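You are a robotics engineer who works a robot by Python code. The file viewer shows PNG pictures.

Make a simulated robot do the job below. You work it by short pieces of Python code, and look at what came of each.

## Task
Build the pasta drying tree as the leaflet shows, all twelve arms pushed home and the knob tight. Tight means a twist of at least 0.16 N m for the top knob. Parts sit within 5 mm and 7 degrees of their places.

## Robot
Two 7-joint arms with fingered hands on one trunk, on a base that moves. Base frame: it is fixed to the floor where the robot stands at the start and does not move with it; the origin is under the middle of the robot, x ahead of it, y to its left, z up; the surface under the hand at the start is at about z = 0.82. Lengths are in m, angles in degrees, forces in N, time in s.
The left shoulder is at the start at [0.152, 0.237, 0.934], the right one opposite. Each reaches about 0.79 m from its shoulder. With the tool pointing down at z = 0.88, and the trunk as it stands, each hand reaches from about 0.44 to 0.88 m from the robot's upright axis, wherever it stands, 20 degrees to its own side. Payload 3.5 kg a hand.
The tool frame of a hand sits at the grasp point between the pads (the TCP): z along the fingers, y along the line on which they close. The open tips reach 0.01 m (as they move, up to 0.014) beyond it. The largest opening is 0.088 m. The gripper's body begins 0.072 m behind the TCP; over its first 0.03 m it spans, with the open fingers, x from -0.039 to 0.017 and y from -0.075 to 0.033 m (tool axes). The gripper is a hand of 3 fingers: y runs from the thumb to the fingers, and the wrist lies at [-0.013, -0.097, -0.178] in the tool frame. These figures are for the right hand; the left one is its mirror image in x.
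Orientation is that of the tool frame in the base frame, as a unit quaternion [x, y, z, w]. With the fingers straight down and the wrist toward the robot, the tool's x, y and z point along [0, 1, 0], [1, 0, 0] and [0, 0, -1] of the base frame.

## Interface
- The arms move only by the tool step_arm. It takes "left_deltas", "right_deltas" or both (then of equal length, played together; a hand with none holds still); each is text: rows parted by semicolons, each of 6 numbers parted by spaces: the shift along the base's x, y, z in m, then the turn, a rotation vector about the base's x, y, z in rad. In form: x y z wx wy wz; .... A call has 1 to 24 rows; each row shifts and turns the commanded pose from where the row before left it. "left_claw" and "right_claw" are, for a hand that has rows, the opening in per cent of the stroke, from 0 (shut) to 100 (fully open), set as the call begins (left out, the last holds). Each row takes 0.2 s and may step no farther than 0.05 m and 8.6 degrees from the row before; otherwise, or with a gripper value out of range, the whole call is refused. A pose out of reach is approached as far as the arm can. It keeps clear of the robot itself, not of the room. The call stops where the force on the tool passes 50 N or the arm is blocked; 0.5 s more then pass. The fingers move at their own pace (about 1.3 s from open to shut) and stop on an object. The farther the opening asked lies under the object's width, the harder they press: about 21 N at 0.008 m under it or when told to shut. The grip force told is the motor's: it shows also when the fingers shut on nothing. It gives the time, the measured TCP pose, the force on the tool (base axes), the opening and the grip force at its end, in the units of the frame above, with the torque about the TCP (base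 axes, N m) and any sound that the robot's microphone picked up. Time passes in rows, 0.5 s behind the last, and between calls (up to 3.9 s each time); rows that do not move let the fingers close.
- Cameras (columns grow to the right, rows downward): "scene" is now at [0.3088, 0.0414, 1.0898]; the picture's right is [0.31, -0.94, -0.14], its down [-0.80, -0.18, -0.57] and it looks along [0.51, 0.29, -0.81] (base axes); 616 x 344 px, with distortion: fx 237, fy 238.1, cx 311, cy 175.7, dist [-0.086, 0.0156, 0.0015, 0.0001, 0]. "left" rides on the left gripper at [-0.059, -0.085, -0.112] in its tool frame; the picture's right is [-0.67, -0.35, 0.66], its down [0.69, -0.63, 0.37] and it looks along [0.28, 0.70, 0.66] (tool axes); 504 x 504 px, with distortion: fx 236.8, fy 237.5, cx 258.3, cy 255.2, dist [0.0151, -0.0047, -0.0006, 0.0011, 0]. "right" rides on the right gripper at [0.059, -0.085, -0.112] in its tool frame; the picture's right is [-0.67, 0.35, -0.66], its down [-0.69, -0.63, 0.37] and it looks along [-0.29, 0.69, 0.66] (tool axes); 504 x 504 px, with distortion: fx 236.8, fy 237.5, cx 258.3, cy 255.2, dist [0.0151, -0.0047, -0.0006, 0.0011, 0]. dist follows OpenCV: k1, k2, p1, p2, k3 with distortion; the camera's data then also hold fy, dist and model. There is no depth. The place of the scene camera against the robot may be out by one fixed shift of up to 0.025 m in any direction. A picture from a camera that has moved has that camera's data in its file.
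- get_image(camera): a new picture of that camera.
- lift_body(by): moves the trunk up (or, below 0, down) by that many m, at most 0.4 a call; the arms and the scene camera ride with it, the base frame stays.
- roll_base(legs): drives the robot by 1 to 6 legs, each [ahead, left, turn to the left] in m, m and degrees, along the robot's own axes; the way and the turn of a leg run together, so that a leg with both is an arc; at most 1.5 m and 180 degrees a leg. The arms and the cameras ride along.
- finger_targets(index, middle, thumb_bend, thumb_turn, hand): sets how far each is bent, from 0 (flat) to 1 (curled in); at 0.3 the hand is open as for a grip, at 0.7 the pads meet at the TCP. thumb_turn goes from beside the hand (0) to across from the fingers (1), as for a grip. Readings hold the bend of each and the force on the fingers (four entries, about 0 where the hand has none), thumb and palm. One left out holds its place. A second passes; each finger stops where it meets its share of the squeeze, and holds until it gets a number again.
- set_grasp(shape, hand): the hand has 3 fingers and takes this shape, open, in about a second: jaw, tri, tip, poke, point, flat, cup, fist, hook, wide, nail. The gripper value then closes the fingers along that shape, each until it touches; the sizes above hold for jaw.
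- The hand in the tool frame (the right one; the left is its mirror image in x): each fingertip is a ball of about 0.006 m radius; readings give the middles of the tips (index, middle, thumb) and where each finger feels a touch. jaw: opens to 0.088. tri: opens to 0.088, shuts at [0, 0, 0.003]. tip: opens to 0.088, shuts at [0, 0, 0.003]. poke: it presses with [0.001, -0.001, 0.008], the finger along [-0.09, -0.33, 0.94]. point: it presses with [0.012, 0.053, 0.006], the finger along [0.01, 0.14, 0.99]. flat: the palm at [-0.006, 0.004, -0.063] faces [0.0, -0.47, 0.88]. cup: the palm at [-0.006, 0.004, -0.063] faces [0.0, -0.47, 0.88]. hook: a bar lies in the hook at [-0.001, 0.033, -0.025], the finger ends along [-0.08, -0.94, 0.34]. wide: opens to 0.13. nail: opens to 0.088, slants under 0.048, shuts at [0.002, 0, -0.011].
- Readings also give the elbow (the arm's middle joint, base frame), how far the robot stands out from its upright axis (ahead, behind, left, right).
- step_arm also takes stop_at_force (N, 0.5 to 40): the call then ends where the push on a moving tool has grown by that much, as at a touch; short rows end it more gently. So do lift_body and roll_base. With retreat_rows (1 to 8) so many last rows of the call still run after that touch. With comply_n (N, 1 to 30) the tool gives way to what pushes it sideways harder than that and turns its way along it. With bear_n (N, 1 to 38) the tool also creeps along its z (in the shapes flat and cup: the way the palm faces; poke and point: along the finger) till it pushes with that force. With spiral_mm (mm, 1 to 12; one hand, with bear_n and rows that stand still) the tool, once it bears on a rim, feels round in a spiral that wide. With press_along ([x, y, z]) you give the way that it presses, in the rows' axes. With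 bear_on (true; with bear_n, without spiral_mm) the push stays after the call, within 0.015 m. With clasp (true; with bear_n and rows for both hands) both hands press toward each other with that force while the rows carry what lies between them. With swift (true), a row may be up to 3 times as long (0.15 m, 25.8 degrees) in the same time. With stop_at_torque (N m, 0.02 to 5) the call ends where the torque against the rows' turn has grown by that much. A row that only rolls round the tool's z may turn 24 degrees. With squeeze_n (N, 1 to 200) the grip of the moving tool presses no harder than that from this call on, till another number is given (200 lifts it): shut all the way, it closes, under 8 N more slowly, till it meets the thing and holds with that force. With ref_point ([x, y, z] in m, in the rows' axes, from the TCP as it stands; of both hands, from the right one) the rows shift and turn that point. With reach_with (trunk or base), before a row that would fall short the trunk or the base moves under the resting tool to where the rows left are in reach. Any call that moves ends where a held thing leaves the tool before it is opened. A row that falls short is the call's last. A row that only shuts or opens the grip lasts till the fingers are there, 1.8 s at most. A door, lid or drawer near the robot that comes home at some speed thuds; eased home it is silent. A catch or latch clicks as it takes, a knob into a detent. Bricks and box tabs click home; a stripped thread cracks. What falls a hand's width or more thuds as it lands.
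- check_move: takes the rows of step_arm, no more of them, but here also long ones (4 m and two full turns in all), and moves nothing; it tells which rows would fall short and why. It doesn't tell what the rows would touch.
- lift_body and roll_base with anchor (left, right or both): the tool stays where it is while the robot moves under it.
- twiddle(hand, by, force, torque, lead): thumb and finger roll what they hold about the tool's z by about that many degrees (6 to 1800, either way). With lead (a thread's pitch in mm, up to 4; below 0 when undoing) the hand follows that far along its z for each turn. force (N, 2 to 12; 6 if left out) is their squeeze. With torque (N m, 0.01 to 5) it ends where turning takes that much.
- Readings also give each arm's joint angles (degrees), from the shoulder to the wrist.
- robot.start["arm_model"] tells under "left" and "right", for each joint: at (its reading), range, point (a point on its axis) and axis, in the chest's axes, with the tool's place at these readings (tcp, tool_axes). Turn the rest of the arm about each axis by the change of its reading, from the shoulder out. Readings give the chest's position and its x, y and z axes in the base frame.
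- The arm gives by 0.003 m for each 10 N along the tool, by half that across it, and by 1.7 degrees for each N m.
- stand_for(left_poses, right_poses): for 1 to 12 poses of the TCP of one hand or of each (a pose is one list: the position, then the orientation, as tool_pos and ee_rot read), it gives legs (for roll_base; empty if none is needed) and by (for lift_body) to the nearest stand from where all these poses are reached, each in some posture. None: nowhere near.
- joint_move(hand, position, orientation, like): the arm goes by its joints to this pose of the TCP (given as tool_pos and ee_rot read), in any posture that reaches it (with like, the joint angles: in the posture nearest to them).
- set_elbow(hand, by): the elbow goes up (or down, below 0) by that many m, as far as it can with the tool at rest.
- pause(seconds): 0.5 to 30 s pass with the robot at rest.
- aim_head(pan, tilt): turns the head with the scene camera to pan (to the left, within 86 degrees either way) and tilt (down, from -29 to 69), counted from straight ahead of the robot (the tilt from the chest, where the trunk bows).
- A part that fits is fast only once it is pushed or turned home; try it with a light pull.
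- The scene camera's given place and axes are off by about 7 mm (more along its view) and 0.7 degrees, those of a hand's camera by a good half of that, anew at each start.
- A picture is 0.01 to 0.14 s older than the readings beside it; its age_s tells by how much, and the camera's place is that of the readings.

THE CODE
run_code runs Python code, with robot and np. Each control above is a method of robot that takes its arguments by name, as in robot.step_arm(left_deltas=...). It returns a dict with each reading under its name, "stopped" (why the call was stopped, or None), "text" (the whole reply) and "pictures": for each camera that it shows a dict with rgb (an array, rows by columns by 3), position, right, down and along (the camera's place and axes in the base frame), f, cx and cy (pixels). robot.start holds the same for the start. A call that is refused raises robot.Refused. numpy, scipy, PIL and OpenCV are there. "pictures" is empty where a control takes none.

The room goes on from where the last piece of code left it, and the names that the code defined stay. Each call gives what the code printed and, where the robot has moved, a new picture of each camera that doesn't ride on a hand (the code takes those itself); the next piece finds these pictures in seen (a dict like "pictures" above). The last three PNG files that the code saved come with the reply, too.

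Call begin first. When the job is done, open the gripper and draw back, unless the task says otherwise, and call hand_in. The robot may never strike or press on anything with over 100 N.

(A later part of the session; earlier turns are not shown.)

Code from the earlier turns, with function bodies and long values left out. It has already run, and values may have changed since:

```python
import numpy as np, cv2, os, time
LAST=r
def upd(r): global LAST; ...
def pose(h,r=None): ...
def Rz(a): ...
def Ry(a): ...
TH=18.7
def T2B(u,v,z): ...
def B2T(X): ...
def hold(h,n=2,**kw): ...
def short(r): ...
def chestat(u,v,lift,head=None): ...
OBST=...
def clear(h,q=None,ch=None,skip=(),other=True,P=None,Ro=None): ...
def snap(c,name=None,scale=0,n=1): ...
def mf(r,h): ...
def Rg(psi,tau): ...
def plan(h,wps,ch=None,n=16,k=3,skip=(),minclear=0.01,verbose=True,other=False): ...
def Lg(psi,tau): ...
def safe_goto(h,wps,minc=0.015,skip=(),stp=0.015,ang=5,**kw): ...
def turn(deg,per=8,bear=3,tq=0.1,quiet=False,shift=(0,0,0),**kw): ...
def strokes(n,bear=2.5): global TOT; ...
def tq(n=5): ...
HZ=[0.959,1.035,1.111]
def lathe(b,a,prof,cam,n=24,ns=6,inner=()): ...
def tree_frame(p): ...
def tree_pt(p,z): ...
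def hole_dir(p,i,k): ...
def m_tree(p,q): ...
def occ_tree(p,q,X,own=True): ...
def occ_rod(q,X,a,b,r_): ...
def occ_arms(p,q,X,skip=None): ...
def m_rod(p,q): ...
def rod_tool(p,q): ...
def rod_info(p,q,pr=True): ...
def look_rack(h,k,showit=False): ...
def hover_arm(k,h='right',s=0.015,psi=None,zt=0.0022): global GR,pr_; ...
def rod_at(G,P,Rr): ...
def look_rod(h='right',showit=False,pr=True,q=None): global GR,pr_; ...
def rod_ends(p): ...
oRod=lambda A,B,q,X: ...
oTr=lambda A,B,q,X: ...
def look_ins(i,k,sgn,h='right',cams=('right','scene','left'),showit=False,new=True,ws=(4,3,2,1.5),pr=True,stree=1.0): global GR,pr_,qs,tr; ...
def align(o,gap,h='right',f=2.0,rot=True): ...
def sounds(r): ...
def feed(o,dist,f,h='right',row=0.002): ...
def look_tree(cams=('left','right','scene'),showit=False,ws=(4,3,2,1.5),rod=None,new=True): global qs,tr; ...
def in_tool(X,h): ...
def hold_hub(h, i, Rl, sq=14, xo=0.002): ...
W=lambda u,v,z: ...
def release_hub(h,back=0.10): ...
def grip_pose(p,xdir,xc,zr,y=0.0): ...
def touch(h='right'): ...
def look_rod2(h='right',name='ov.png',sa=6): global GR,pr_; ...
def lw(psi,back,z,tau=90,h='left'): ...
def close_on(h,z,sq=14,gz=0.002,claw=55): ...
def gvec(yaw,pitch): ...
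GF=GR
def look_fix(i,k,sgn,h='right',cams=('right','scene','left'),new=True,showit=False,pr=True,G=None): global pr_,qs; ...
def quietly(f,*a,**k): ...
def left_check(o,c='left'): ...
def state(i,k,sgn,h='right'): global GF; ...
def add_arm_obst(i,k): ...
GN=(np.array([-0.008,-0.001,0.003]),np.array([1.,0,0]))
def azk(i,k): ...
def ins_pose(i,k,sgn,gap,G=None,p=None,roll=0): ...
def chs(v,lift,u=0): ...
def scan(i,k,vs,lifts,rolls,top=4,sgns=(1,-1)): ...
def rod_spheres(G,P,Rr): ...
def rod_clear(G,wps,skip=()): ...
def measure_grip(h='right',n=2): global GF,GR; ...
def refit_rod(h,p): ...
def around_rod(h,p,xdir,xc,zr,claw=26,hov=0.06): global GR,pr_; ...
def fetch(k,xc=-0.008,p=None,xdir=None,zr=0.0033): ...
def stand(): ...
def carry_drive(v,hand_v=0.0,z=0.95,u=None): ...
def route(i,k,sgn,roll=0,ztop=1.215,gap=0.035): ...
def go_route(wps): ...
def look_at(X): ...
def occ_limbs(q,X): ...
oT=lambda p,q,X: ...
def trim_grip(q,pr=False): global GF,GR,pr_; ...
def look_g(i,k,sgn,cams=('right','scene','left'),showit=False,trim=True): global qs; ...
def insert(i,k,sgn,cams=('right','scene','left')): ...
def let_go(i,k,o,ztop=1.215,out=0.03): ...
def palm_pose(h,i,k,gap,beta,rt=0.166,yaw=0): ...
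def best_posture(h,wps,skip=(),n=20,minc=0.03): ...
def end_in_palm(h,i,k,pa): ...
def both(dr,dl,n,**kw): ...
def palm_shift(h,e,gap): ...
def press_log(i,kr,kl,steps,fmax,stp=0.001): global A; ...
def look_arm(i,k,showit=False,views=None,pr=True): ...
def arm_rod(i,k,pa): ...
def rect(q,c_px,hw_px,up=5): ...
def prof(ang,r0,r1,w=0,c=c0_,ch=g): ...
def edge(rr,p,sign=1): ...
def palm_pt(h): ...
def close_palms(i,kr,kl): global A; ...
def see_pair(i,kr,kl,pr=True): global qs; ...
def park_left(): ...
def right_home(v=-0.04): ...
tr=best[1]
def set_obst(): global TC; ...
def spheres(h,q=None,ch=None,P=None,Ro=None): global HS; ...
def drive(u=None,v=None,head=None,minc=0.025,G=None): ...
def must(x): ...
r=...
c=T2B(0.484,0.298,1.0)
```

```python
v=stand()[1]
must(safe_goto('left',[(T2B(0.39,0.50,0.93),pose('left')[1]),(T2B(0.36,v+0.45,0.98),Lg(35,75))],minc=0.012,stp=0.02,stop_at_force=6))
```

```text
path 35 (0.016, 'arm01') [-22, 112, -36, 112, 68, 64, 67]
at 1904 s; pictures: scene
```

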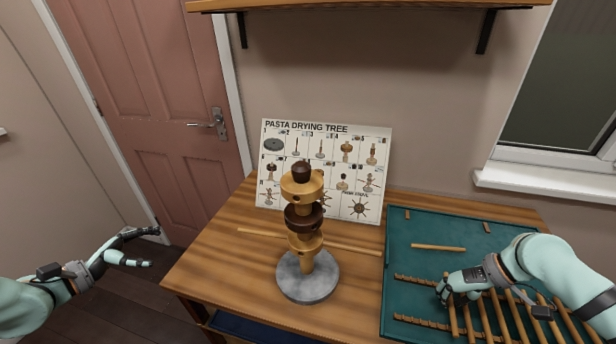

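```python
print(GN, GF, stand(), LAST['chest position'])
add_arm_obst(0,2)
import time; t0=time.time()
scan(0,0,[0.25,0.35],[0.12,0.215],[0]); print(time.time()-t0)
del OBST['arm02']
```

```text
(array([-0.008, -0.001,  0.003]), array([1., 0., 0.])) (array([-0.0051, -0.0016,  0.0036]), array([ 0.9999,  0.0031, -0.0132])) [-0.0008  0.1532] [-0.0515, 0.1471, 1.1897]
0 0 4
      28 sgn 1 roll 0 v 0.35 lift 0.12 [85, 40, -43, 79, 130, -100, -10] (0.021, 'h2')
      13 sgn 1 roll 0 v 0.25 lift 0.12 [92, 26, -46, 69, 123, -96, -8] (0.021, 'h2')
2.0748255252838135
at 1904 s; pictures: none, as the robot has not moved
```

```python
measure_grip(); touch('right')
P,Rr=pose('right'); must(safe_goto('right',[(np.r_[P[:2],0.95],Rr)],minc=0.005,skip=('rack','table'),stp=0.015))
measure_grip()
wps=route(0,2,-1,0); print(wps and [B2T(a) for a,b in wps])
```

```text
rod: centre x -5.1 at x=0 y,z [-1.8  3.2] yaw,pitch [ 0. -1.] [(41, 41)] tips [[7.1, 8.2, 3.6], [-6.8, 7.8, 3.8], [0.0, -10.9, 1.7]] [4.2, 4.2] 8.2
     touch [[7.0, 3.7, 2.4], [-7.0, 3.8, 2.6], [0.3, -6.4, 2.0]] open 0.006 bend [0.67, 0.68, 0.65, 1.0]
path 40 (0.087, 'handleL') [49, 56, -37, 97, 124, -90, -24]
  rod: centre x -5.1 at x=0 y,z [-1.9  3. ] yaw,pitch [-0.1 -1.2] [(43, 42)] tips [[7.1, 8.2, 3.6], [-6.8, 7.8, 3.8], [0.0, -10.9, 1.7]] [4.2, 4.1] 8.3
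   direct 30 (0.019, 'h2') (0.03, 'h2') [71, 16, -58, 93, 96, -80, 10]
   over 6 (0.019, 'h2') (0.032, 'h1') [76, 20, -64, 93, 98, -72, 9]
   overturn 5 (0.019, 'h2') (0.032, 'h1') [77, 20, -65, 93, 98, -71, 9]
   overfront 6 (0.019, 'h2') (0.032, 'h1') [76, 20, -64, 93, 98, -72, 9]
[array([ 0.466 , -0.0352,  1.0222]), array([0.3257, 0.287 , 1.0122]), array([0.3257, 0.287 , 0.9622])]
at 1906 s; pictures: scene
```

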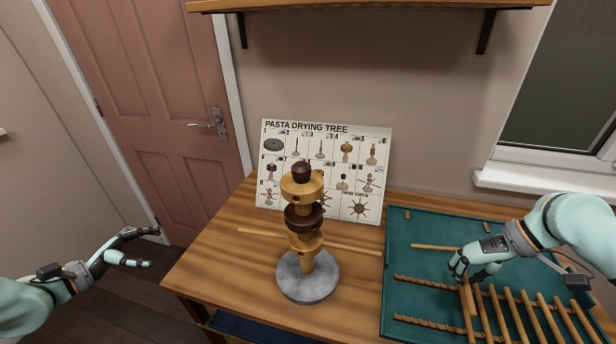

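```python
must(go_route(wps)); look_at(tree_pt(tr,1.0))
o=look_g(0,2,-1,('right','scene'),showit=True); touch('right')
```

```text
  [(67, 58), (83, 76)] gap,side,up [34.2  3.1 -3.6] yaw,pitch 0.4 -0.5 | hub [-2.  -4.8  0.1] [-0.3  0.3 21.6]
     touch [[7.0, 4.2, 2.7], [-7.3, 3.7, 3.5], [-0.5, -7.2, 1.9]] open 0.006 bend [0.67, 0.68, 0.65, 1.0]
at 1914 s; pictures: scene, ov.png
```

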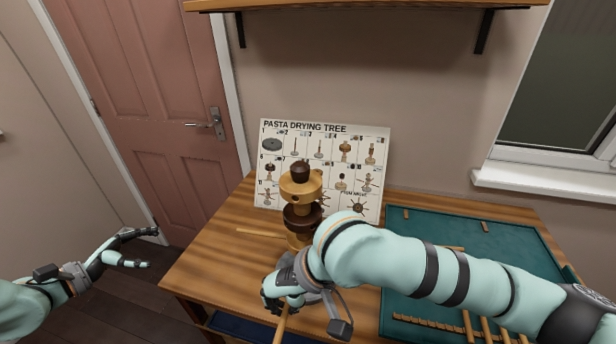

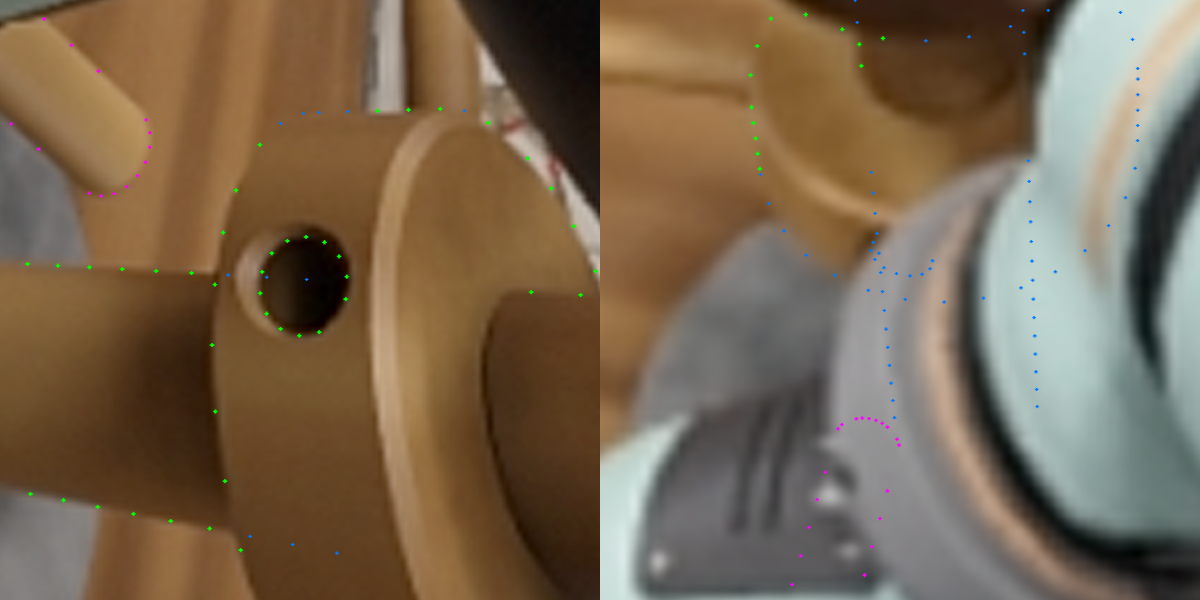

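```python
o=insert(0,2,-1,('right','scene','left')); touch('right')
```

```text
[(71, 55), (83, 75), (42, 30)] gap,side,up [35.4  3.9 -2.4] yaw,pitch 0.6 0.1 | hub [-0.6 -4.1  0.1] [ 0.1 -0.1 21.3]
  [(61, 55), (62, 58), (42, 31)] gap,side,up [11.5 -0.  -0.7] yaw,pitch 0.9 0.1 | hub [-0.8 -3.8  0.1] [ 0.2 -0.  21.1]
  [(55, 45), (59, 57), (42, 33)] gap,side,up [ 5.1  1.4 -0.6] yaw,pitch 0.2 0.2 | hub [-0.9 -3.8  0.2] [ 0.3  0.  21. ]
   grip [-5.2 -1.9  3.2] [-0.  -1.2]
  [(56, 48), (56, 54), (42, 32)] gap,side,up [ 2.2 -0.3  1.2] yaw,pitch -0.3 0.2 | hub [-0.6 -4.   0.3] [ 0.2 -0.1 21.4]
  [(56, 45), (56, 55), (42, 33)] gap,side,up [ 3.2 -0.3  0.4] yaw,pitch -0.0 0.2 | hub [-0.7 -3.8  0.3] [ 0.3 -0.  21.1]
  fed 3.2 F ax,side,up [ 0.2  0.3 -0.2]   []
  [(52, 42), (55, 54), (42, 33)] gap,side,up [-0.2 -0.  -0.7] yaw,pitch 0.1 0.2 | hub [-0.5 -4.2  0.4] [ 0.2 -0.1 21.1]
  fed 2.1 F ax,side,up [ 0.4  0.3 -0.1]   []
  [(50, 44), (55, 54), (42, 32)] gap,side,up [-3.3 -0.  -1.2] yaw,pitch -0.1 0.3 | hub [-0.5 -4.2  0.2] [ 0.2 -0.1 21.1]
  fed 2.0 F ax,side,up [ 0.1  0.1 -0.1]   []
  [(52, 42), (54, 53), (42, 33)] gap,side,up [-5.5  0.4  0.3] yaw,pitch -0.0 0.3 | hub [-0.6 -4.1  0.3] [ 0.2 -0.1 21.1]
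  fed 4.4 F ax,side,up [-0.2  0.1  0.2]   []
  [(51, 33), (52, 51), (42, 35)] gap,side,up [-9.3  0.4  1.3] yaw,pitch -0.0 0.3 | hub [-1.  -3.8  0.2] [ 0.4  0.  21.1]
  fed 6.5 F ax,side,up [-0.1 -0.3 -0.2]   []
  [(52, 46), (50, 49), (40, 34)] gap,side,up [-17.9  -0.7  -0.5] yaw,pitch 0.1 0.4 | hub [-0.5 -4.2  0.4] [ 0.2 -0.1 21.1]
  fed 4.7 F ax,side,up [-0.1  0.  -0.1]   []
  [(43, 37), (50, 49), (42, 33)] gap,side,up [-23.7  -0.7  -0.4] yaw,pitch 0.1 0.4 | hub [-0.8 -3.8  0.1] [ 0.2 -0.1 21.1]
     touch [[7.1, 3.7, 2.6], [-7.1, 4.5, 2.3], [-0.9, -6.8, 2.2]] open 0.006 bend [0.67, 0.68, 0.65, 1.0]
at 1930 s; pictures: scene, ov.png
```

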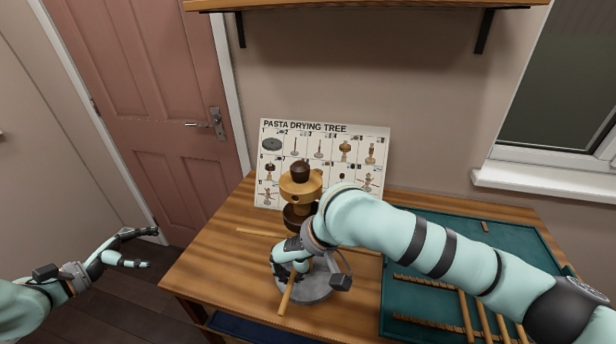

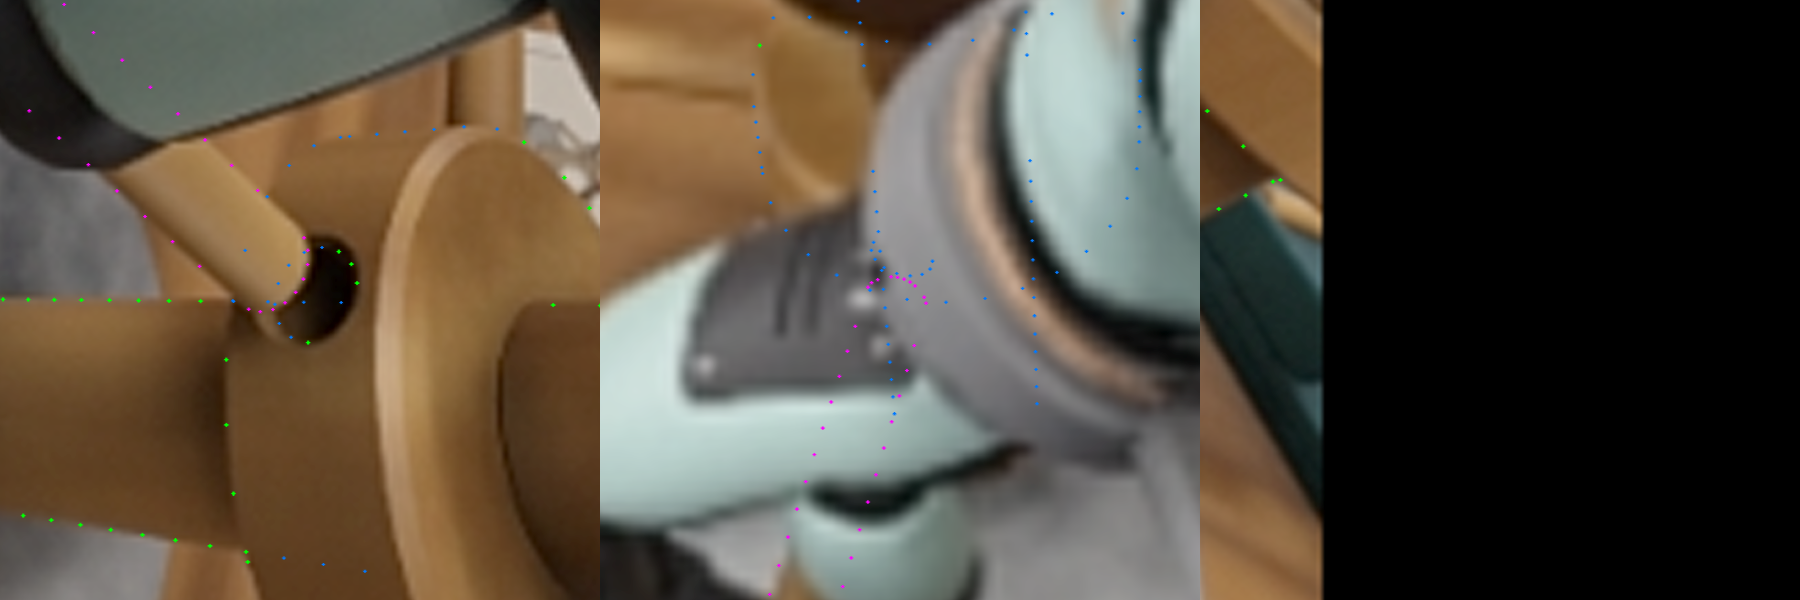

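```python
def seat(i,k,sgn,o,h0,cams=('right','scene','left')):
    lim=0.0009*(HZ[i]-0.83)/0.13
    for j in range(5):
        r=feed(o,0.0012,2.0,row=0.0006); o=look_g(i,k,sgn,cams,trim=False); push=-(tree_pt(tr,HZ[i])-h0)@o['d']; print('    push',round(push*1000,1))
        if r['stopped'] or short(r) or push>lim: break
    return o
h0=tree_pt(tr,HZ[0])
o=seat(0,2,-1,o,h0); touch('right')
```

```text
fed 0.9 F ax,side,up [-0.3  0.3 -0.1]   []
  [(51, 38), (50, 48), (42, 35)] gap,side,up [-24.5  -0.8  -0.1] yaw,pitch -0.0 0.2 | hub [-0.8 -4.   0.3] [ 0.2 -0.1 21.1]
    push 0.0
  fed 3.2 F ax,side,up [0.4 0.3 0. ]   []
  [(53, 48), (50, 47), (41, 34)] gap,side,up [-25.3  -1.2  -0.2] yaw,pitch -0.3 -0.1 | hub [ 0.6 -4.5  0.3] [-0.   0.2 21.3]
    push 1.4
     touch [[6.9, 3.7, 3.7], [-7.0, 3.5, 3.0], [0.1, -6.1, 1.9]] open 0.006 bend [0.67, 0.68, 0.65, 1.0]
at 1932 s; pictures: scene
```

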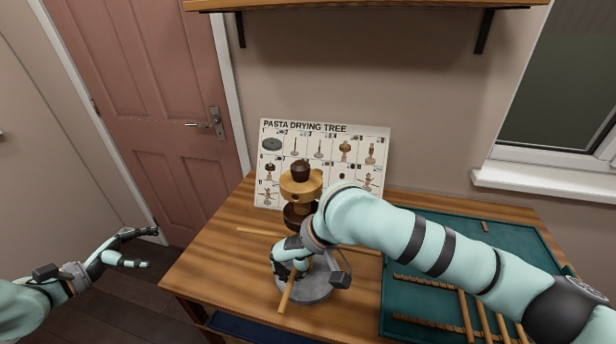

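```python
print(let_go(0,2,o,ztop=None))
print(B2T(pose('right')[0]))
```

```text
tree [(77, 68), (31, 31)] foot [-1.3 -4.1  0. ] top [-0.9 -4.4  0. ] yaws [21.3 66.  20.2]
  arm (0, 2) depth 25.1 droop 0.5 yaw 0.2 [(31, 29)] end pts [10]
True
[0.3544 0.2934 1.0041]
at 1937 s; pictures: scene, ov.png
```

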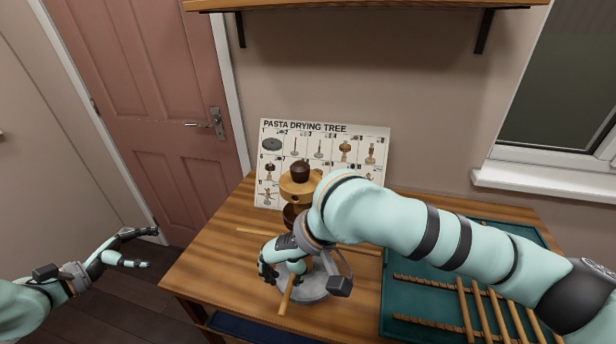

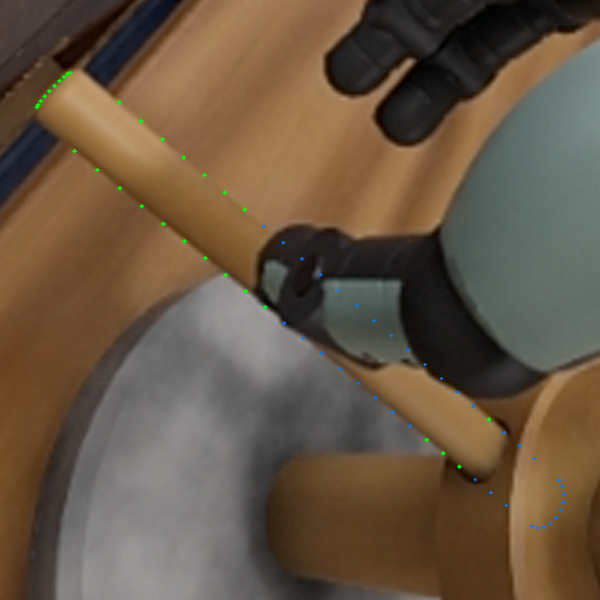

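```python
P,Rr=pose('right')
must(safe_goto('right',[(P+W(-0.02,0,0.03),Rr),(T2B(0.36,0.15,1.04),Rr),(T2B(0.465,-0.06,0.99),Rg(89,0))],minc=0.012,stp=0.025))
print(fetch(4))
```

```text
path 32 (0.047, 'h3') [51, 61, -34, 97, 132, -94, -23]
   y,z [ 1.5 27.7] [(42, 40)] zw 0.8424   y,z [0.4 2.6] [(41, 39)] zw 0.8417   y,z [0.2 3.4] [(42, 40)] zw 0.8435
     touch [[7.1, 4.9, 2.7], [-6.2, 4.6, 3.1], [0.4, -7.5, 1.6]] open 0.009 bend [0.66, 0.67, 0.64, 1.0]
  closed F [-1.03  2.31  0.57] [4.3, 5.0, 0.0, 0.1, 6.6, 0.0]
  rod: centre x -6.7 at x=0 y,z [-1.8  3.1] yaw,pitch [1.7 0.4] [(41, 41)] tips [[8.3, 7.7, 3.2], [-7.9, 7.7, 2.8], [0.3, -12.7, 1.3]] [4.0, 3.6] 7.6
     touch [[8.1, 4.9, 3.3], [-8.3, 4.4, 3.4], [0.3, -8.3, 1.1]] open 0.0063 bend [0.67, 0.68, 0.64, 1.0]
True
at 1956 s; pictures: scene
```

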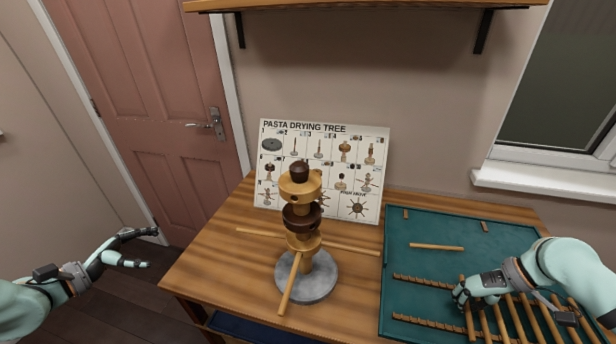

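```python
def chs2(u,v,lift,hd=0):
    if lift<0.22: return chestat(u,v,lift,TH+hd)
    return (T2B(u,v,1.19+lift-0.215)+Rz(TH+hd).apply([-0.002,0,0]),(Rz(TH+hd)*Ry(5)).as_matrix())
def scan2(i,k,stands,lifts,rolls,top=6,sgns=(1,-1),G=None,fam=True):
    res=[]; G=G or GN
    for sgn in sgns:
      for roll in rolls:
        Pa,Ra=ins_pose(i,k,sgn,0.03,G,roll=roll); Pb,_=ins_pose(i,k,sgn,-0.026,G,roll=roll)
        if clear('right',None,P=Pb,Ro=Ra.as_matrix(),other=False)[0]<0.005: continue
        for (u,v,hd) in stands:
          for lift in lifts:
            pl=plan('right',[(Pa+[0,0,0.04],Ra),(Pa,Ra),(Pb,Ra)],ch=chs2(u,v,lift,hd),k=6,n=8,verbose=False,minclear=0.008)
            if fam: pl=[x for x in pl if x[1][0][5]<0]
            if pl: res.append((round(pl[0][0]),'sgn',sgn,'roll',roll,'stand',(u,v,hd),'lift',lift,pl[0][1][-1].round().astype(int).tolist(),pl[0][2]))
    res.sort(key=lambda a:-a[0]); print(i,k,round(azk(i,k)))
    for x in res[:top]: print('     ',*x)
t0=time.time()
scan2(0,0,[(0,0.153,0),(0,0.3,0),(0,0.153,20),(0,0.153,35),(0,0.05,35),(0,0.3,20)],[0.12,0.215],[-20,0,20],sgns=(1,),top=10); print(time.time()-t0)
scan2(2,0,[(0,0.3,0),(0,0.153,20),(0,0.153,35),(0,0.05,35),(0,0.3,20),(0,0.3,35)],[0.215,0.32],[-40,-20,0,20,40],sgns=(1,),top=10); print(time.time()-t0)
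```

```text
0 0 3
      48 sgn 1 roll -20 stand (0, 0.05, 35) lift 0.12 [59, 40, -14, 96, 99, -85, 8] (0.021, 'h2')
      47 sgn 1 roll -20 stand (0, 0.153, 35) lift 0.215 [38, 53, -25, 93, 109, -61, -20] (0.021, 'h2')
      47 sgn 1 roll 0 stand (0, 0.153, 35) lift 0.215 [53, 54, -38, 90, 106, -78, -1] (0.02, 'h2')
      47 sgn 1 roll 0 stand (0, 0.05, 35) lift 0.12 [80, 51, -41, 88, 111, -88, 16] (0.02, 'h2')
      44 sgn 1 roll -20 stand (0, 0.153, 20) lift 0.12 [69, 45, -31, 93, 112, -74, -5] (0.021, 'h2')
      42 sgn 1 roll 0 stand (0, 0.153, 20) lift 0.12 [83, 44, -43, 86, 116, -91, 9] (0.02, 'h2')
      42 sgn 1 roll 0 stand (0, 0.3, 20) lift 0.215 [54, 53, -37, 88, 116, -85, -14] (0.02, 'h2')
      40 sgn 1 roll -20 stand (0, 0.153, 35) lift 0.12 [49, 69, -18, 108, 115, -65, -2] (0.021, 'h2')
      40 sgn 1 roll -20 stand (0, 0.05, 35) lift 0.215 [52, 40, -32, 79, 100, -60, -17] (0.021, 'h2')
      39 sgn 1 roll 0 stand (0, 0.153, 35) lift 0.12 [68, 68, -33, 103, 118, -86, 14] (0.02, 'h2')
4.72449517250061
2 0 2
      47 sgn 1 roll -20 stand (0, 0.153, 35) lift 0.32 [37, 29, 5, 96, 100, -100, -4] (0.041, 'h3')
      47 sgn 1 roll 0 stand (0, 0.153, 35) lift 0.32 [51, 47, -22, 91, 106, -97, 9] (0.037, 'shelf')
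      46 sgn 1 roll -40 stand (0, 0.05, 35) lift 0.215 [53, 47, -23, 90, 109, -51, -17] (0.042, 'h3')
      46 sgn 1 roll -20 stand (0, 0.153, 35) lift 0.215 [49, 51, -9, 97, 113, -88, 5] (0.041, 'h3')
      45 sgn 1 roll -40 stand (0, 0.05, 35) lift 0.32 [43, 39, -22, 84, 109, -48, -34] (0.042, 'h3')
      45 sgn 1 roll 0 stand (0, 0.3, 20) lift 0.32 [50, 37, -11, 88, 113, -116, 2] (0.037, 'shelf')
      44 sgn 1 roll -20 stand (0, 0.05, 35) lift 0.215 [67, 48, -33, 84, 109, -70, 1] (0.041, 'h3')
      44 sgn 1 roll -20 stand (0, 0.05, 35) lift 0.32 [55, 43, -33, 82, 101, -62, -10] (0.041, 'h3')
      42 sgn 1 roll 20 stand (0, 0.153, 35) lift 0.32 [72, 52, -51, 81, 116, -101, 16] (0.034, 'shelf')
      41 sgn 1 roll -40 stand (0, 0.3, 20) lift 0.32 [36, 18, 20, 87, 120, -111, -22] (0.041, 'h3')
18.1336727142334
at 1956 s; pictures: none, as the robot has not moved
```

```python
P,Rr=pose('right'); must(safe_goto('right',[(np.r_[P[:2],0.97],Rr)],minc=0.005,skip=('rack','table'),stp=0.015))
measure_grip()
upd(robot.aim_head(pan=0,tilt=69)); q=snap('scene'); q2=snap('left')
from PIL import Image
Image.fromarray(q['rgb']).resize((1232,688)).save('a.png'); Image.fromarray(q2['rgb']).save('b.png')
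print(list(OBST.keys())); print(robot.start['stands out'])
```

```text
path 33 (0.119, 'handleL') [47, 61, -33, 97, 131, -94, -26]
  rod: centre x -6.8 at x=0 y,z [-2.   2.8] yaw,pitch [1.6 0.3] [(42, 42)] tips [[8.3, 7.7, 3.2], [-7.9, 7.7, 2.8], [0.3, -12.7, 1.3]] [3.9, 3.6] 7.5
['table', 'wall', 'sill', 'shelf', 'leaflet', 'base', 'rack', 'stack', 'handleL', 'h1', 'h2', 'h3', 'knobtop', 'arm03', 'arm01', 'arm02']
[0.518, 0.247, 0.546, 0.378]
at 1960 s; pictures: scene, a.png, b.png
```

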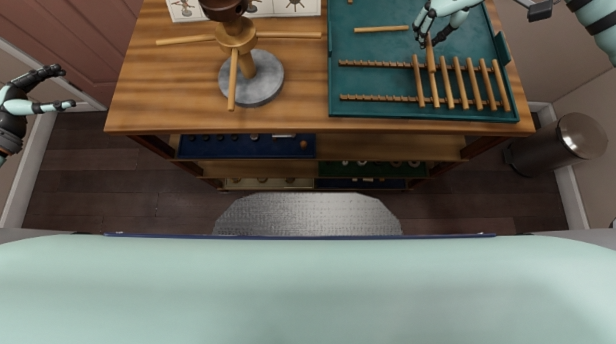

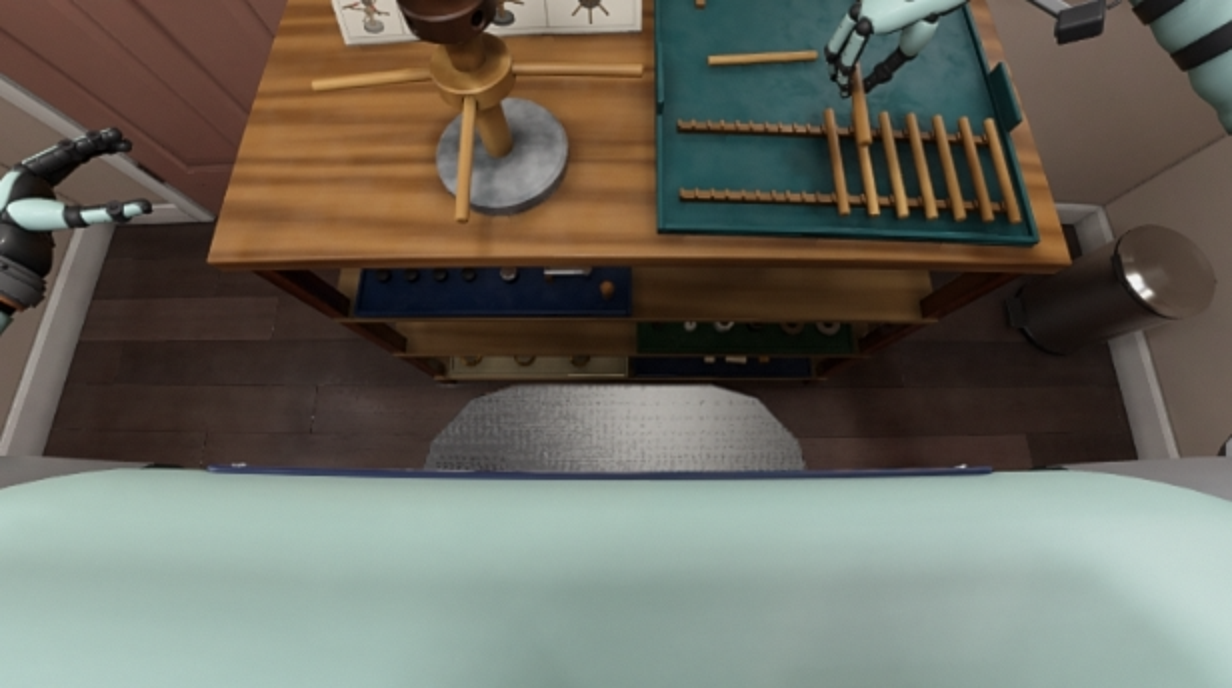

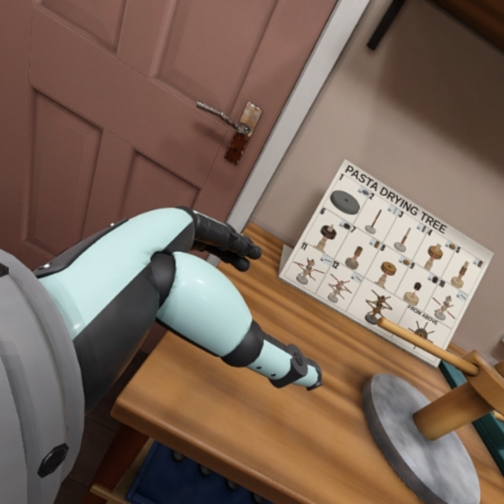

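```python
import cv2
def bp(q,u,v,z):
    K=np.array([[q['f'],0,q['cx']],[0,q.get('fy',q['f']),q['cy']],[0,0,1]]); n=cv2.undistortPoints(np.array([[[u,v]]],float),K,np.array(q['dist']))[0,0]
    d=np.array(q['right'])*n[0]+np.array(q['down'])*n[1]+np.array(q['along']); p=np.array(q['position']); return p+d*(z-p[2])/d[2]
s=stand()
for z in (0.1,0.2,0.3):
    out=[]
    for px in ((510,385),(715,385),(470,402),(755,398),(432,440),(797,440),(425,468)):
        T_=B2T(bp(q,px[0]/2,px[1]/2,z)); e=T_[:2]-s; out.append((round(np.hypot(*e),3),round(np.degrees(np.arctan2(e[1],e[0])))))
    print(z,out,'front u',B2T(bp(q,305,192,z))[0].round(3),'shelf edge u',B2T(bp(q,305,189.5,z))[0].round(3))
print('legs floor',B2T(bp(q,222,192,0)),B2T(bp(q,410,190,0)),'top edge',B2T(bp(q,305,133,0.8)))
```

```text
0.1 [(np.float64(0.445), 40), (np.float64(0.424), -36), (np.float64(0.489), 53), (np.float64(0.469), -49), (np.float64(0.519), 68), (np.float64(0.498), -67), (np.float64(0.508), 76)] front u 0.343 shelf edge u 0.357
0.2 [(np.float64(0.414), 39), (np.float64(0.396), -36), (np.float64(0.453), 52), (np.float64(0.436), -48), (np.float64(0.479), 67), (np.float64(0.461), -66), (np.float64(0.468), 75)] front u 0.323 shelf edge u 0.335
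0.3 [(np.float64(0.384), 38), (np.float64(0.368), -35), (np.float64(0.418), 51), (np.float64(0.403), -48), (np.float64(0.44), 66), (np.float64(0.424), -65), (np.float64(0.428), 73)] front u 0.303 shelf edge u 0.314
legs floor [0.3626 0.6542 0.    ] [ 0.3746 -0.425   0.    ] top edge [0.3437 0.1616 0.8   ]
at 1960 s; pictures: none, as the robot has not moved
```

```python
look_at(tree_pt(tr,1.0))
ST=[(0,0.35,0),(-0.045,0.153,20),(-0.045,0.25,20),(-0.045,0.35,20),(-0.10,0.153,35),(-0.10,0.25,35),(-0.10,0.35,35),(-0.08,0.25,28)]
scan2(0,0,ST,[0.12,0.215],[-20,0],sgns=(1,),top=10)
scan2(2,0,ST,[0.215,0.32],[-40,-20,0],sgns=(1,),top=10)
```

```text
0 0 3
      39 sgn 1 roll -20 stand (-0.045, 0.153, 20) lift 0.12 [73, 43, -32, 80, 117, -76, -14] (0.021, 'h2')
      34 sgn 1 roll 0 stand (-0.045, 0.25, 20) lift 0.12 [77, 56, -38, 85, 125, -94, -2] (0.02, 'h2')
      32 sgn 1 roll -20 stand (-0.1, 0.153, 35) lift 0.12 [60, 64, -23, 81, 127, -74, -20] (0.021, 'h2')
      32 sgn 1 roll 0 stand (-0.045, 0.35, 20) lift 0.215 [55, 55, -36, 76, 123, -89, -25] (0.02, 'h2')
      31 sgn 1 roll 0 stand (-0.1, 0.25, 35) lift 0.12 [59, 72, -21, 84, 130, -98, -6] (0.02, 'h2')
      31 sgn 1 roll 0 stand (-0.08, 0.25, 28) lift 0.12 [71, 66, -34, 84, 129, -94, -6] (0.02, 'h2')
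      30 sgn 1 roll -20 stand (-0.045, 0.25, 20) lift 0.12 [63, 56, -26, 89, 128, -79, -18] (0.021, 'h2')
      30 sgn 1 roll 0 stand (0, 0.35, 0) lift 0.12 [85, 41, -43, 80, 130, -99, -9] (0.02, 'h2')
      30 sgn 1 roll 0 stand (-0.1, 0.153, 35) lift 0.12 [75, 62, -36, 76, 124, -92, -4] (0.02, 'h2')
      30 sgn 1 roll 0 stand (-0.1, 0.35, 35) lift 0.215 [40, 71, -26, 74, 131, -86, -32] (0.02, 'h2')
2 0 2
      33 sgn 1 roll -20 stand (-0.045, 0.35, 20) lift 0.32 [44, 47, -9, 76, 128, -97, -27] (0.041, 'h3')
      33 sgn 1 roll 0 stand (-0.045, 0.35, 20) lift 0.32 [59, 57, -36, 77, 127, -92, -20] (0.037, 'shelf')
      31 sgn 1 roll 0 stand (-0.1, 0.35, 35) lift 0.32 [39, 57, 2, 75, 122, -115, -13] (0.037, 'shelf')
      30 sgn 1 roll -20 stand (-0.045, 0.35, 20) lift 0.215 [56, 34, 15, 77, 128, -133, 3] (0.041, 'h3')
      29 sgn 1 roll -40 stand (-0.08, 0.25, 28) lift 0.215 [49, 34, 16, 74, 123, -102, -19] (0.041, 'h3')
      28 sgn 1 roll -20 stand (-0.045, 0.25, 20) lift 0.215 [67, 51, -31, 74, 132, -83, -19] (0.041, 'h3')
      28 sgn 1 roll -20 stand (-0.045, 0.25, 20) lift 0.32 [56, 45, -29, 73, 125, -78, -30] (0.041, 'h3')
      27 sgn 1 roll -40 stand (-0.045, 0.35, 20) lift 0.32 [89, 70, -116, 72, -129, -70, -104] (0.041, 'h3')
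      27 sgn 1 roll -20 stand (-0.1, 0.25, 35) lift 0.32 [43, 62, -20, 72, 133, -77, -35] (0.041, 'h3')
      25 sgn 1 roll -20 stand (-0.08, 0.25, 28) lift 0.32 [51, 54, -25, 71, 129, -78, -33] (0.041, 'h3')
at 1961 s; pictures: scene
```

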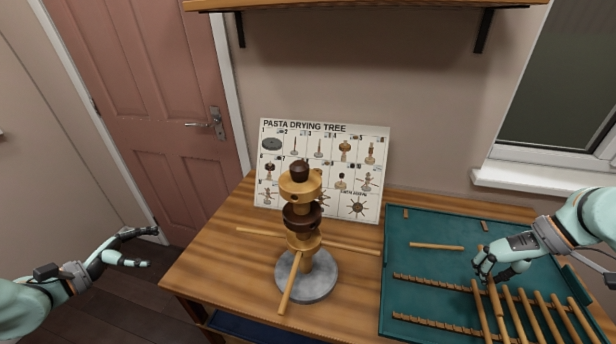

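```python
P,Rr=pose('right')
must(safe_goto('right',[(T2B(0.466,-0.30,1.04),Rg(75,0))],minc=0.02,stp=0.02))
drive(u=-0.06,v=0.35,G=GF)
drive(head=TH+20,G=GF)
print(B2T(pose('right')[0]),B2T(pose('left')[0]))
upd(robot.aim_head(pan=-20,tilt=69)); q=snap('scene'); Image.fromarray(q['rgb']).resize((1232,688)).save('a.png'); look_at(tree_pt(tr,1.0))
```

```text
path 11 (0.11, 'rack') [44, 80, -24, 71, 153, -110, -38]
  drive clearance (0.149, 'table')
robot T [-0.064   0.3502] head 18.7 trunk [-0.265, 0.189] out [0.513, 0.255, 0.602, 0.608]
  stop None ['right_touch: [[0.0083, 0.0031, 0.003], [-0.0077, 0.0037, 0.0029], [0.0014, -0.0083, 0.002]]']
  drive clearance (0.075, 'arm03')
robot T [-0.0583  0.3482] head 38.9 trunk [-0.265, 0.189] out [0.513, 0.255, 0.603, 0.607]
  stop None ['right_touch: [[0.0077, 0.0038, 0.0028], [-0.0078, 0.0039, 0.0029], [0.0006, -0.0076, 0.0024]]']
[0.5357 0.0849 1.0443] [0.1253 0.8941 0.982 ]
at 1975 s; pictures: scene, a.png
```

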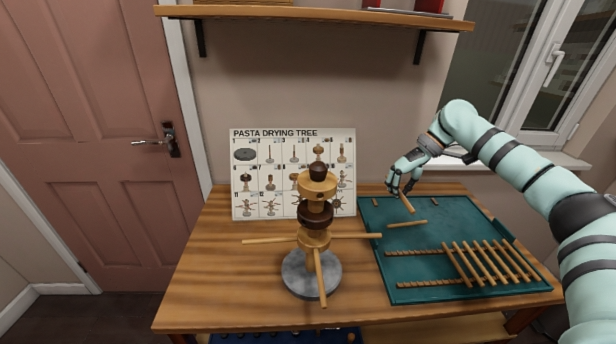

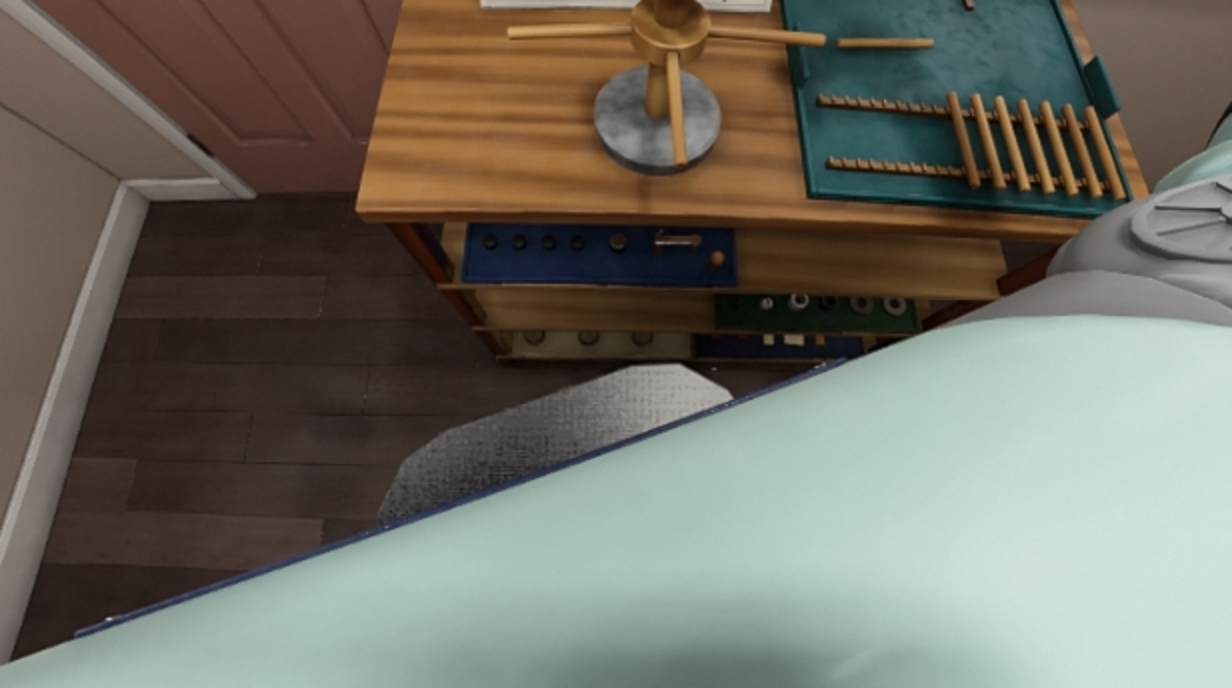

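```python
drive(u=-0.042,G=GF); look_at(tree_pt(tr,1.0))
measure_grip()
for _ in range(2): look_tree(cams=('right','scene'),ws=(6,4,3,2,1.5))
set_obst()
for k in (1,2,3): look_arm(0,k)
for roll in (0,-15): wps=route(0,0,1,roll); print(roll,wps and [B2T(a) for a,b in wps])
```

```text
drive clearance (0.077, 'arm03')
robot T [-0.0462  0.3489] head 38.5 trunk [-0.265, 0.189] out [0.51, 0.263, 0.604, 0.607]
  stop None ['right_touch: [[0.0077, 0.0042, 0.0036], [-0.0083, 0.0041, 0.003], [0.0009, -0.0081, 0.0021]]']
  rod: centre x -6.8 at x=0 y,z [-2.  3.] yaw,pitch [2.  0.4] [(41, 40)] tips [[8.3, 7.7, 3.2], [-7.9, 7.7, 2.8], [0.3, -12.7, 1.3]] [3.8, 3.8] 7.6
  tree [(179, 157), (134, 118)] foot [ 0.1 -3.7  0.2] top [-0.6 -4.   0.2] yaws [21.3 65.9 21.2]
  tree [(178, 156), (135, 117)] foot [ 0.1 -3.8  0.2] top [-0.6 -4.   0.2] yaws [21.3 65.8 21.4]
  arm (0, 1) depth 25.4 droop 1.4 yaw 0.8 [(0, 0), (50, 41)] end pts [0, 10]
  arm (0, 2) depth 25.1 droop 1.5 yaw -0.3 [(45, 44), (49, 34)] end pts [10, 9]
  arm (0, 3) depth 23.5 droop 2.0 yaw -2.1 [(45, 36), (52, 24)] end pts [8, 10]
   direct 11 (0.023, 'h2') (0.029, 'h2') [57, 54, -36, 74, 125, -91, -27]
   over none
   overturn none
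   overfront none
0 [array([0.552 , 0.0848, 1.0225]), array([0.624 , 0.3039, 1.0125]), array([0.624 , 0.3039, 0.9625])]
   direct 7 (0.025, 'h2') (0.029, 'h2') [49, 54, -29, 72, 134, -84, -40]
   over none
   overturn none
   overfront none
-15 [array([0.552 , 0.0848, 1.023 ]), array([0.624 , 0.3031, 1.013 ]), array([0.624 , 0.3031, 0.963 ])]
at 1978 s; pictures: scene
```

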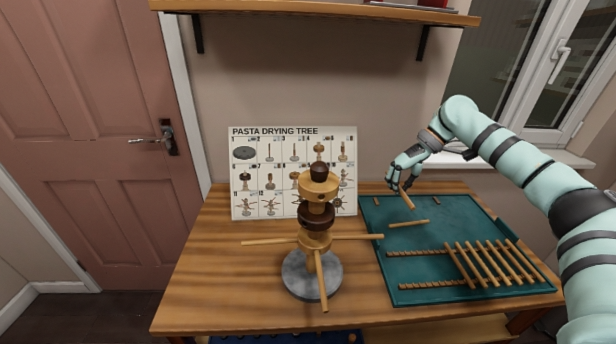

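```python
wps=route(0,0,1,0); must(go_route(wps)); print(LAST['right_joint angles'])
o=look_g(0,0,1,('right','scene'),showit=True); touch('right')
```

```text
direct 11 (0.023, 'h2') (0.029, 'h2') [57, 54, -36, 74, 125, -91, -27]
   over none
   overturn none
   overfront none
[66.2, 45.6, -35.6, 48.1, 126.4, -98.6, -37.5]
  [(45, 33), (135, 114)] gap,side,up [34.8 -4.7  1.9] yaw,pitch 0.1 -0.2 | hub [ 0.  -3.9  0. ] [-0.  -0.  21.3]
     touch [[8.2, 3.6, 3.1], [-8.6, 4.5, 2.9], [1.4, -7.4, 2.6]] open 0.0063 bend [0.67, 0.68, 0.64, 1.0]
at 1984 s; pictures: scene, ov.png
```

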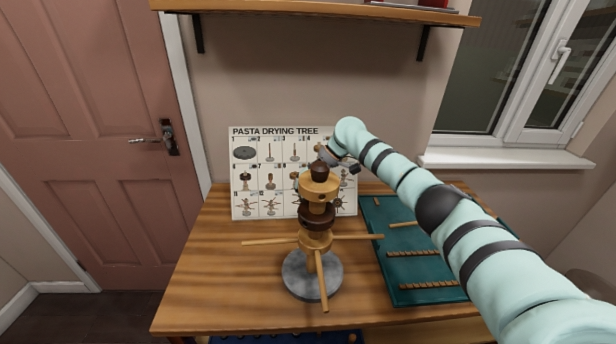

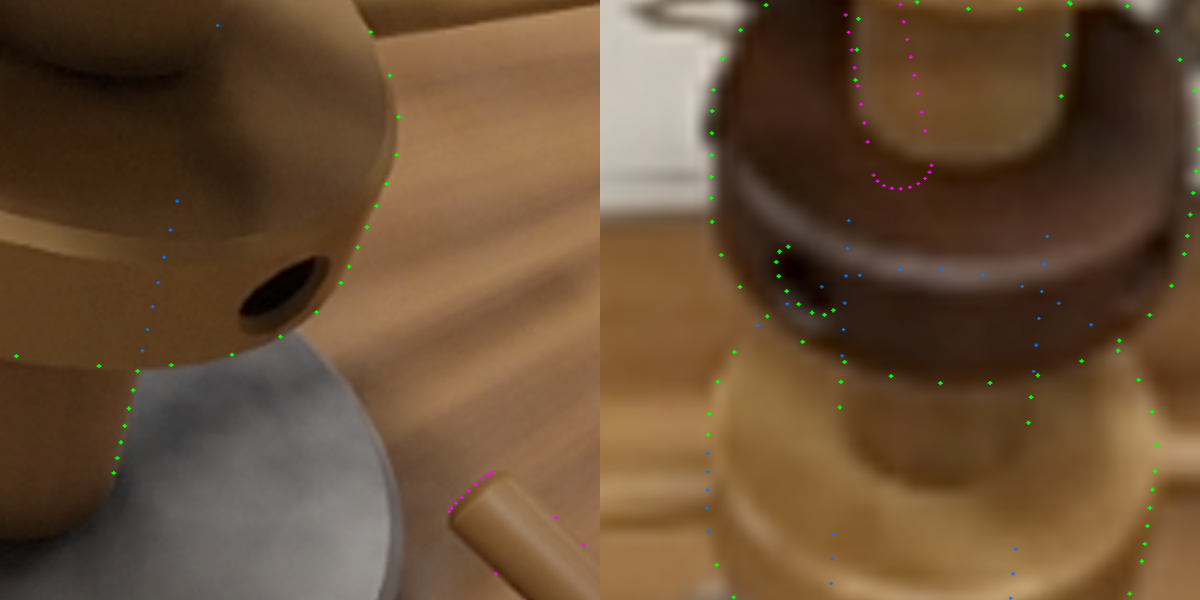

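```python
o=insert(0,0,1,('right','scene')); touch('right')
```

```text
[(44, 33), (126, 108)] gap,side,up [34.8 -4.7  2. ] yaw,pitch -0.0 -0.2 | hub [-0.  -3.8  0. ] [-0.  -0.  21.3]
  [(67, 56), (135, 116)] gap,side,up [11.1  1.4 -1. ] yaw,pitch -0.1 -0.1 | hub [-0.2 -3.8 -0. ] [ 0.1  0.1 21.3]
  [(66, 57), (135, 121)] gap,side,up [ 2.8 -0.3  0.1] yaw,pitch -0.1 -0.2 | hub [ 0.5 -4.  -0.2] [ 0.1 -0.  21.3]
   grip [-6.8 -2.3  2.9] [2.3 0.3]
  fed 3.9 F ax,side,up [-0.3 -0.1 -0.1]   []
  [(65, 58), (135, 121)] gap,side,up [-0.6  0.2 -0.6] yaw,pitch -0.1 -0.2 | hub [-0.3 -4.   0.1] [-0.   0.1 21.3]
  fed 2.7 F ax,side,up [-0.2  0.  -0.1]   []
  [(61, 52), (137, 117)] gap,side,up [-3.   0.6 -0.5] yaw,pitch -0.1 -0.2 | hub [ 0.2 -4.  -0.2] [ 0.   0.  21.3]
  fed 4.0 F ax,side,up [ 0.1  0.4 -0.5]   []
  [(62, 49), (136, 120)] gap,side,up [-6.1  0.1 -1. ] yaw,pitch -0.1 -0.2 | hub [ 0.2 -3.9 -0.2] [ 0.  -0.  21.3]
  fed 5.3 F ax,side,up [ 0.3 -0.2 -0.1]   []
  [(62, 52), (135, 118)] gap,side,up [-11.1   0.9   0.5] yaw,pitch -0.1 -0.1 | hub [ 0.2 -3.9 -0.2] [-0.   0.1 21.3]
  fed 6.7 F ax,side,up [0.5 0.3 0.1]   []
  [(69, 54), (136, 120)] gap,side,up [-17.6   0.4   0. ] yaw,pitch -0.1 -0.1 | hub [ 0.2 -4.2  0.1] [-0.2  0.2 21.3]
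  fed 6.2 F ax,side,up [ 0.5  0.2 -0.5]   []
  [(68, 62), (136, 117)] gap,side,up [-23.    0.2   1.1] yaw,pitch -0.2 -0.0 | hub [-0.  -4.3 -0.3] [ 0.   0.1 21.3]
     touch [[7.6, 3.3, 1.9], [-8.0, 3.9, 3.5], [1.2, -8.6, 1.9]] open 0.0063 bend [0.68, 0.69, 0.64, 1.0]
at 1997 s; pictures: scene, ov.png
```

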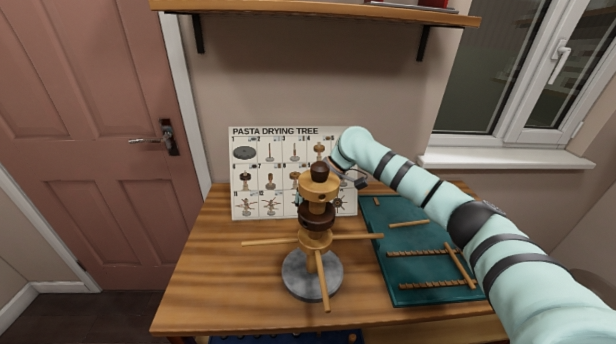

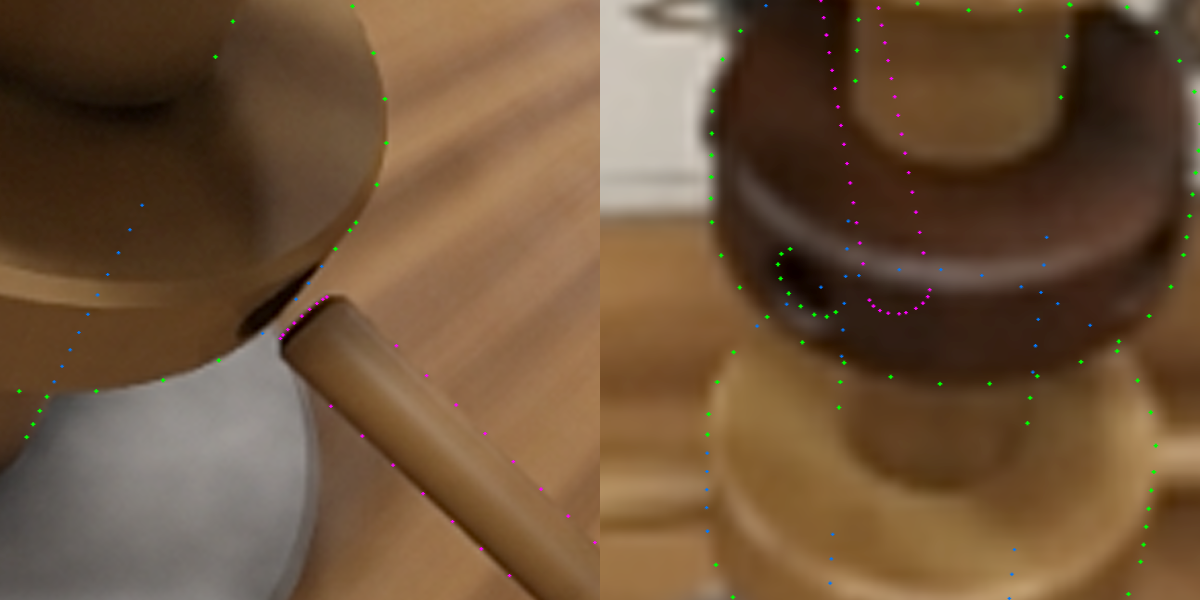

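```python
h0=tree_pt(tr,HZ[0])
o=seat(0,0,1,o,h0,('right','scene')); touch('right')
print(let_go(0,0,o,ztop=None)); print(B2T(pose('right')[0]))
```

```text
fed 1.3 F ax,side,up [ 0.1 -0.4 -0.1]   []
  [(67, 58), (135, 119)] gap,side,up [-24.2   0.4   1. ] yaw,pitch -0.1 -0.4 | hub [-1.  -4.2 -0. ] [ 0.  -0.3 21.3]
    push 0.9
     touch [[8.2, 4.5, 3.7], [-7.3, 3.7, 3.5], [0.6, -8.2, 2.1]] open 0.0063 bend [0.68, 0.69, 0.64, 1.0]
  tree [(56, 49), (136, 114)] foot [-0.3 -4.1  0.1] top [-0.4 -4.2  0.1] yaws [21.3 66.8 21.8]
  arm (0, 0) depth 24.0 droop 1.4 yaw -0.5 [(33, 27)] end pts [0]
True
[0.5952 0.3034 1.0027]
at 2003 s; pictures: scene, ov.png
```

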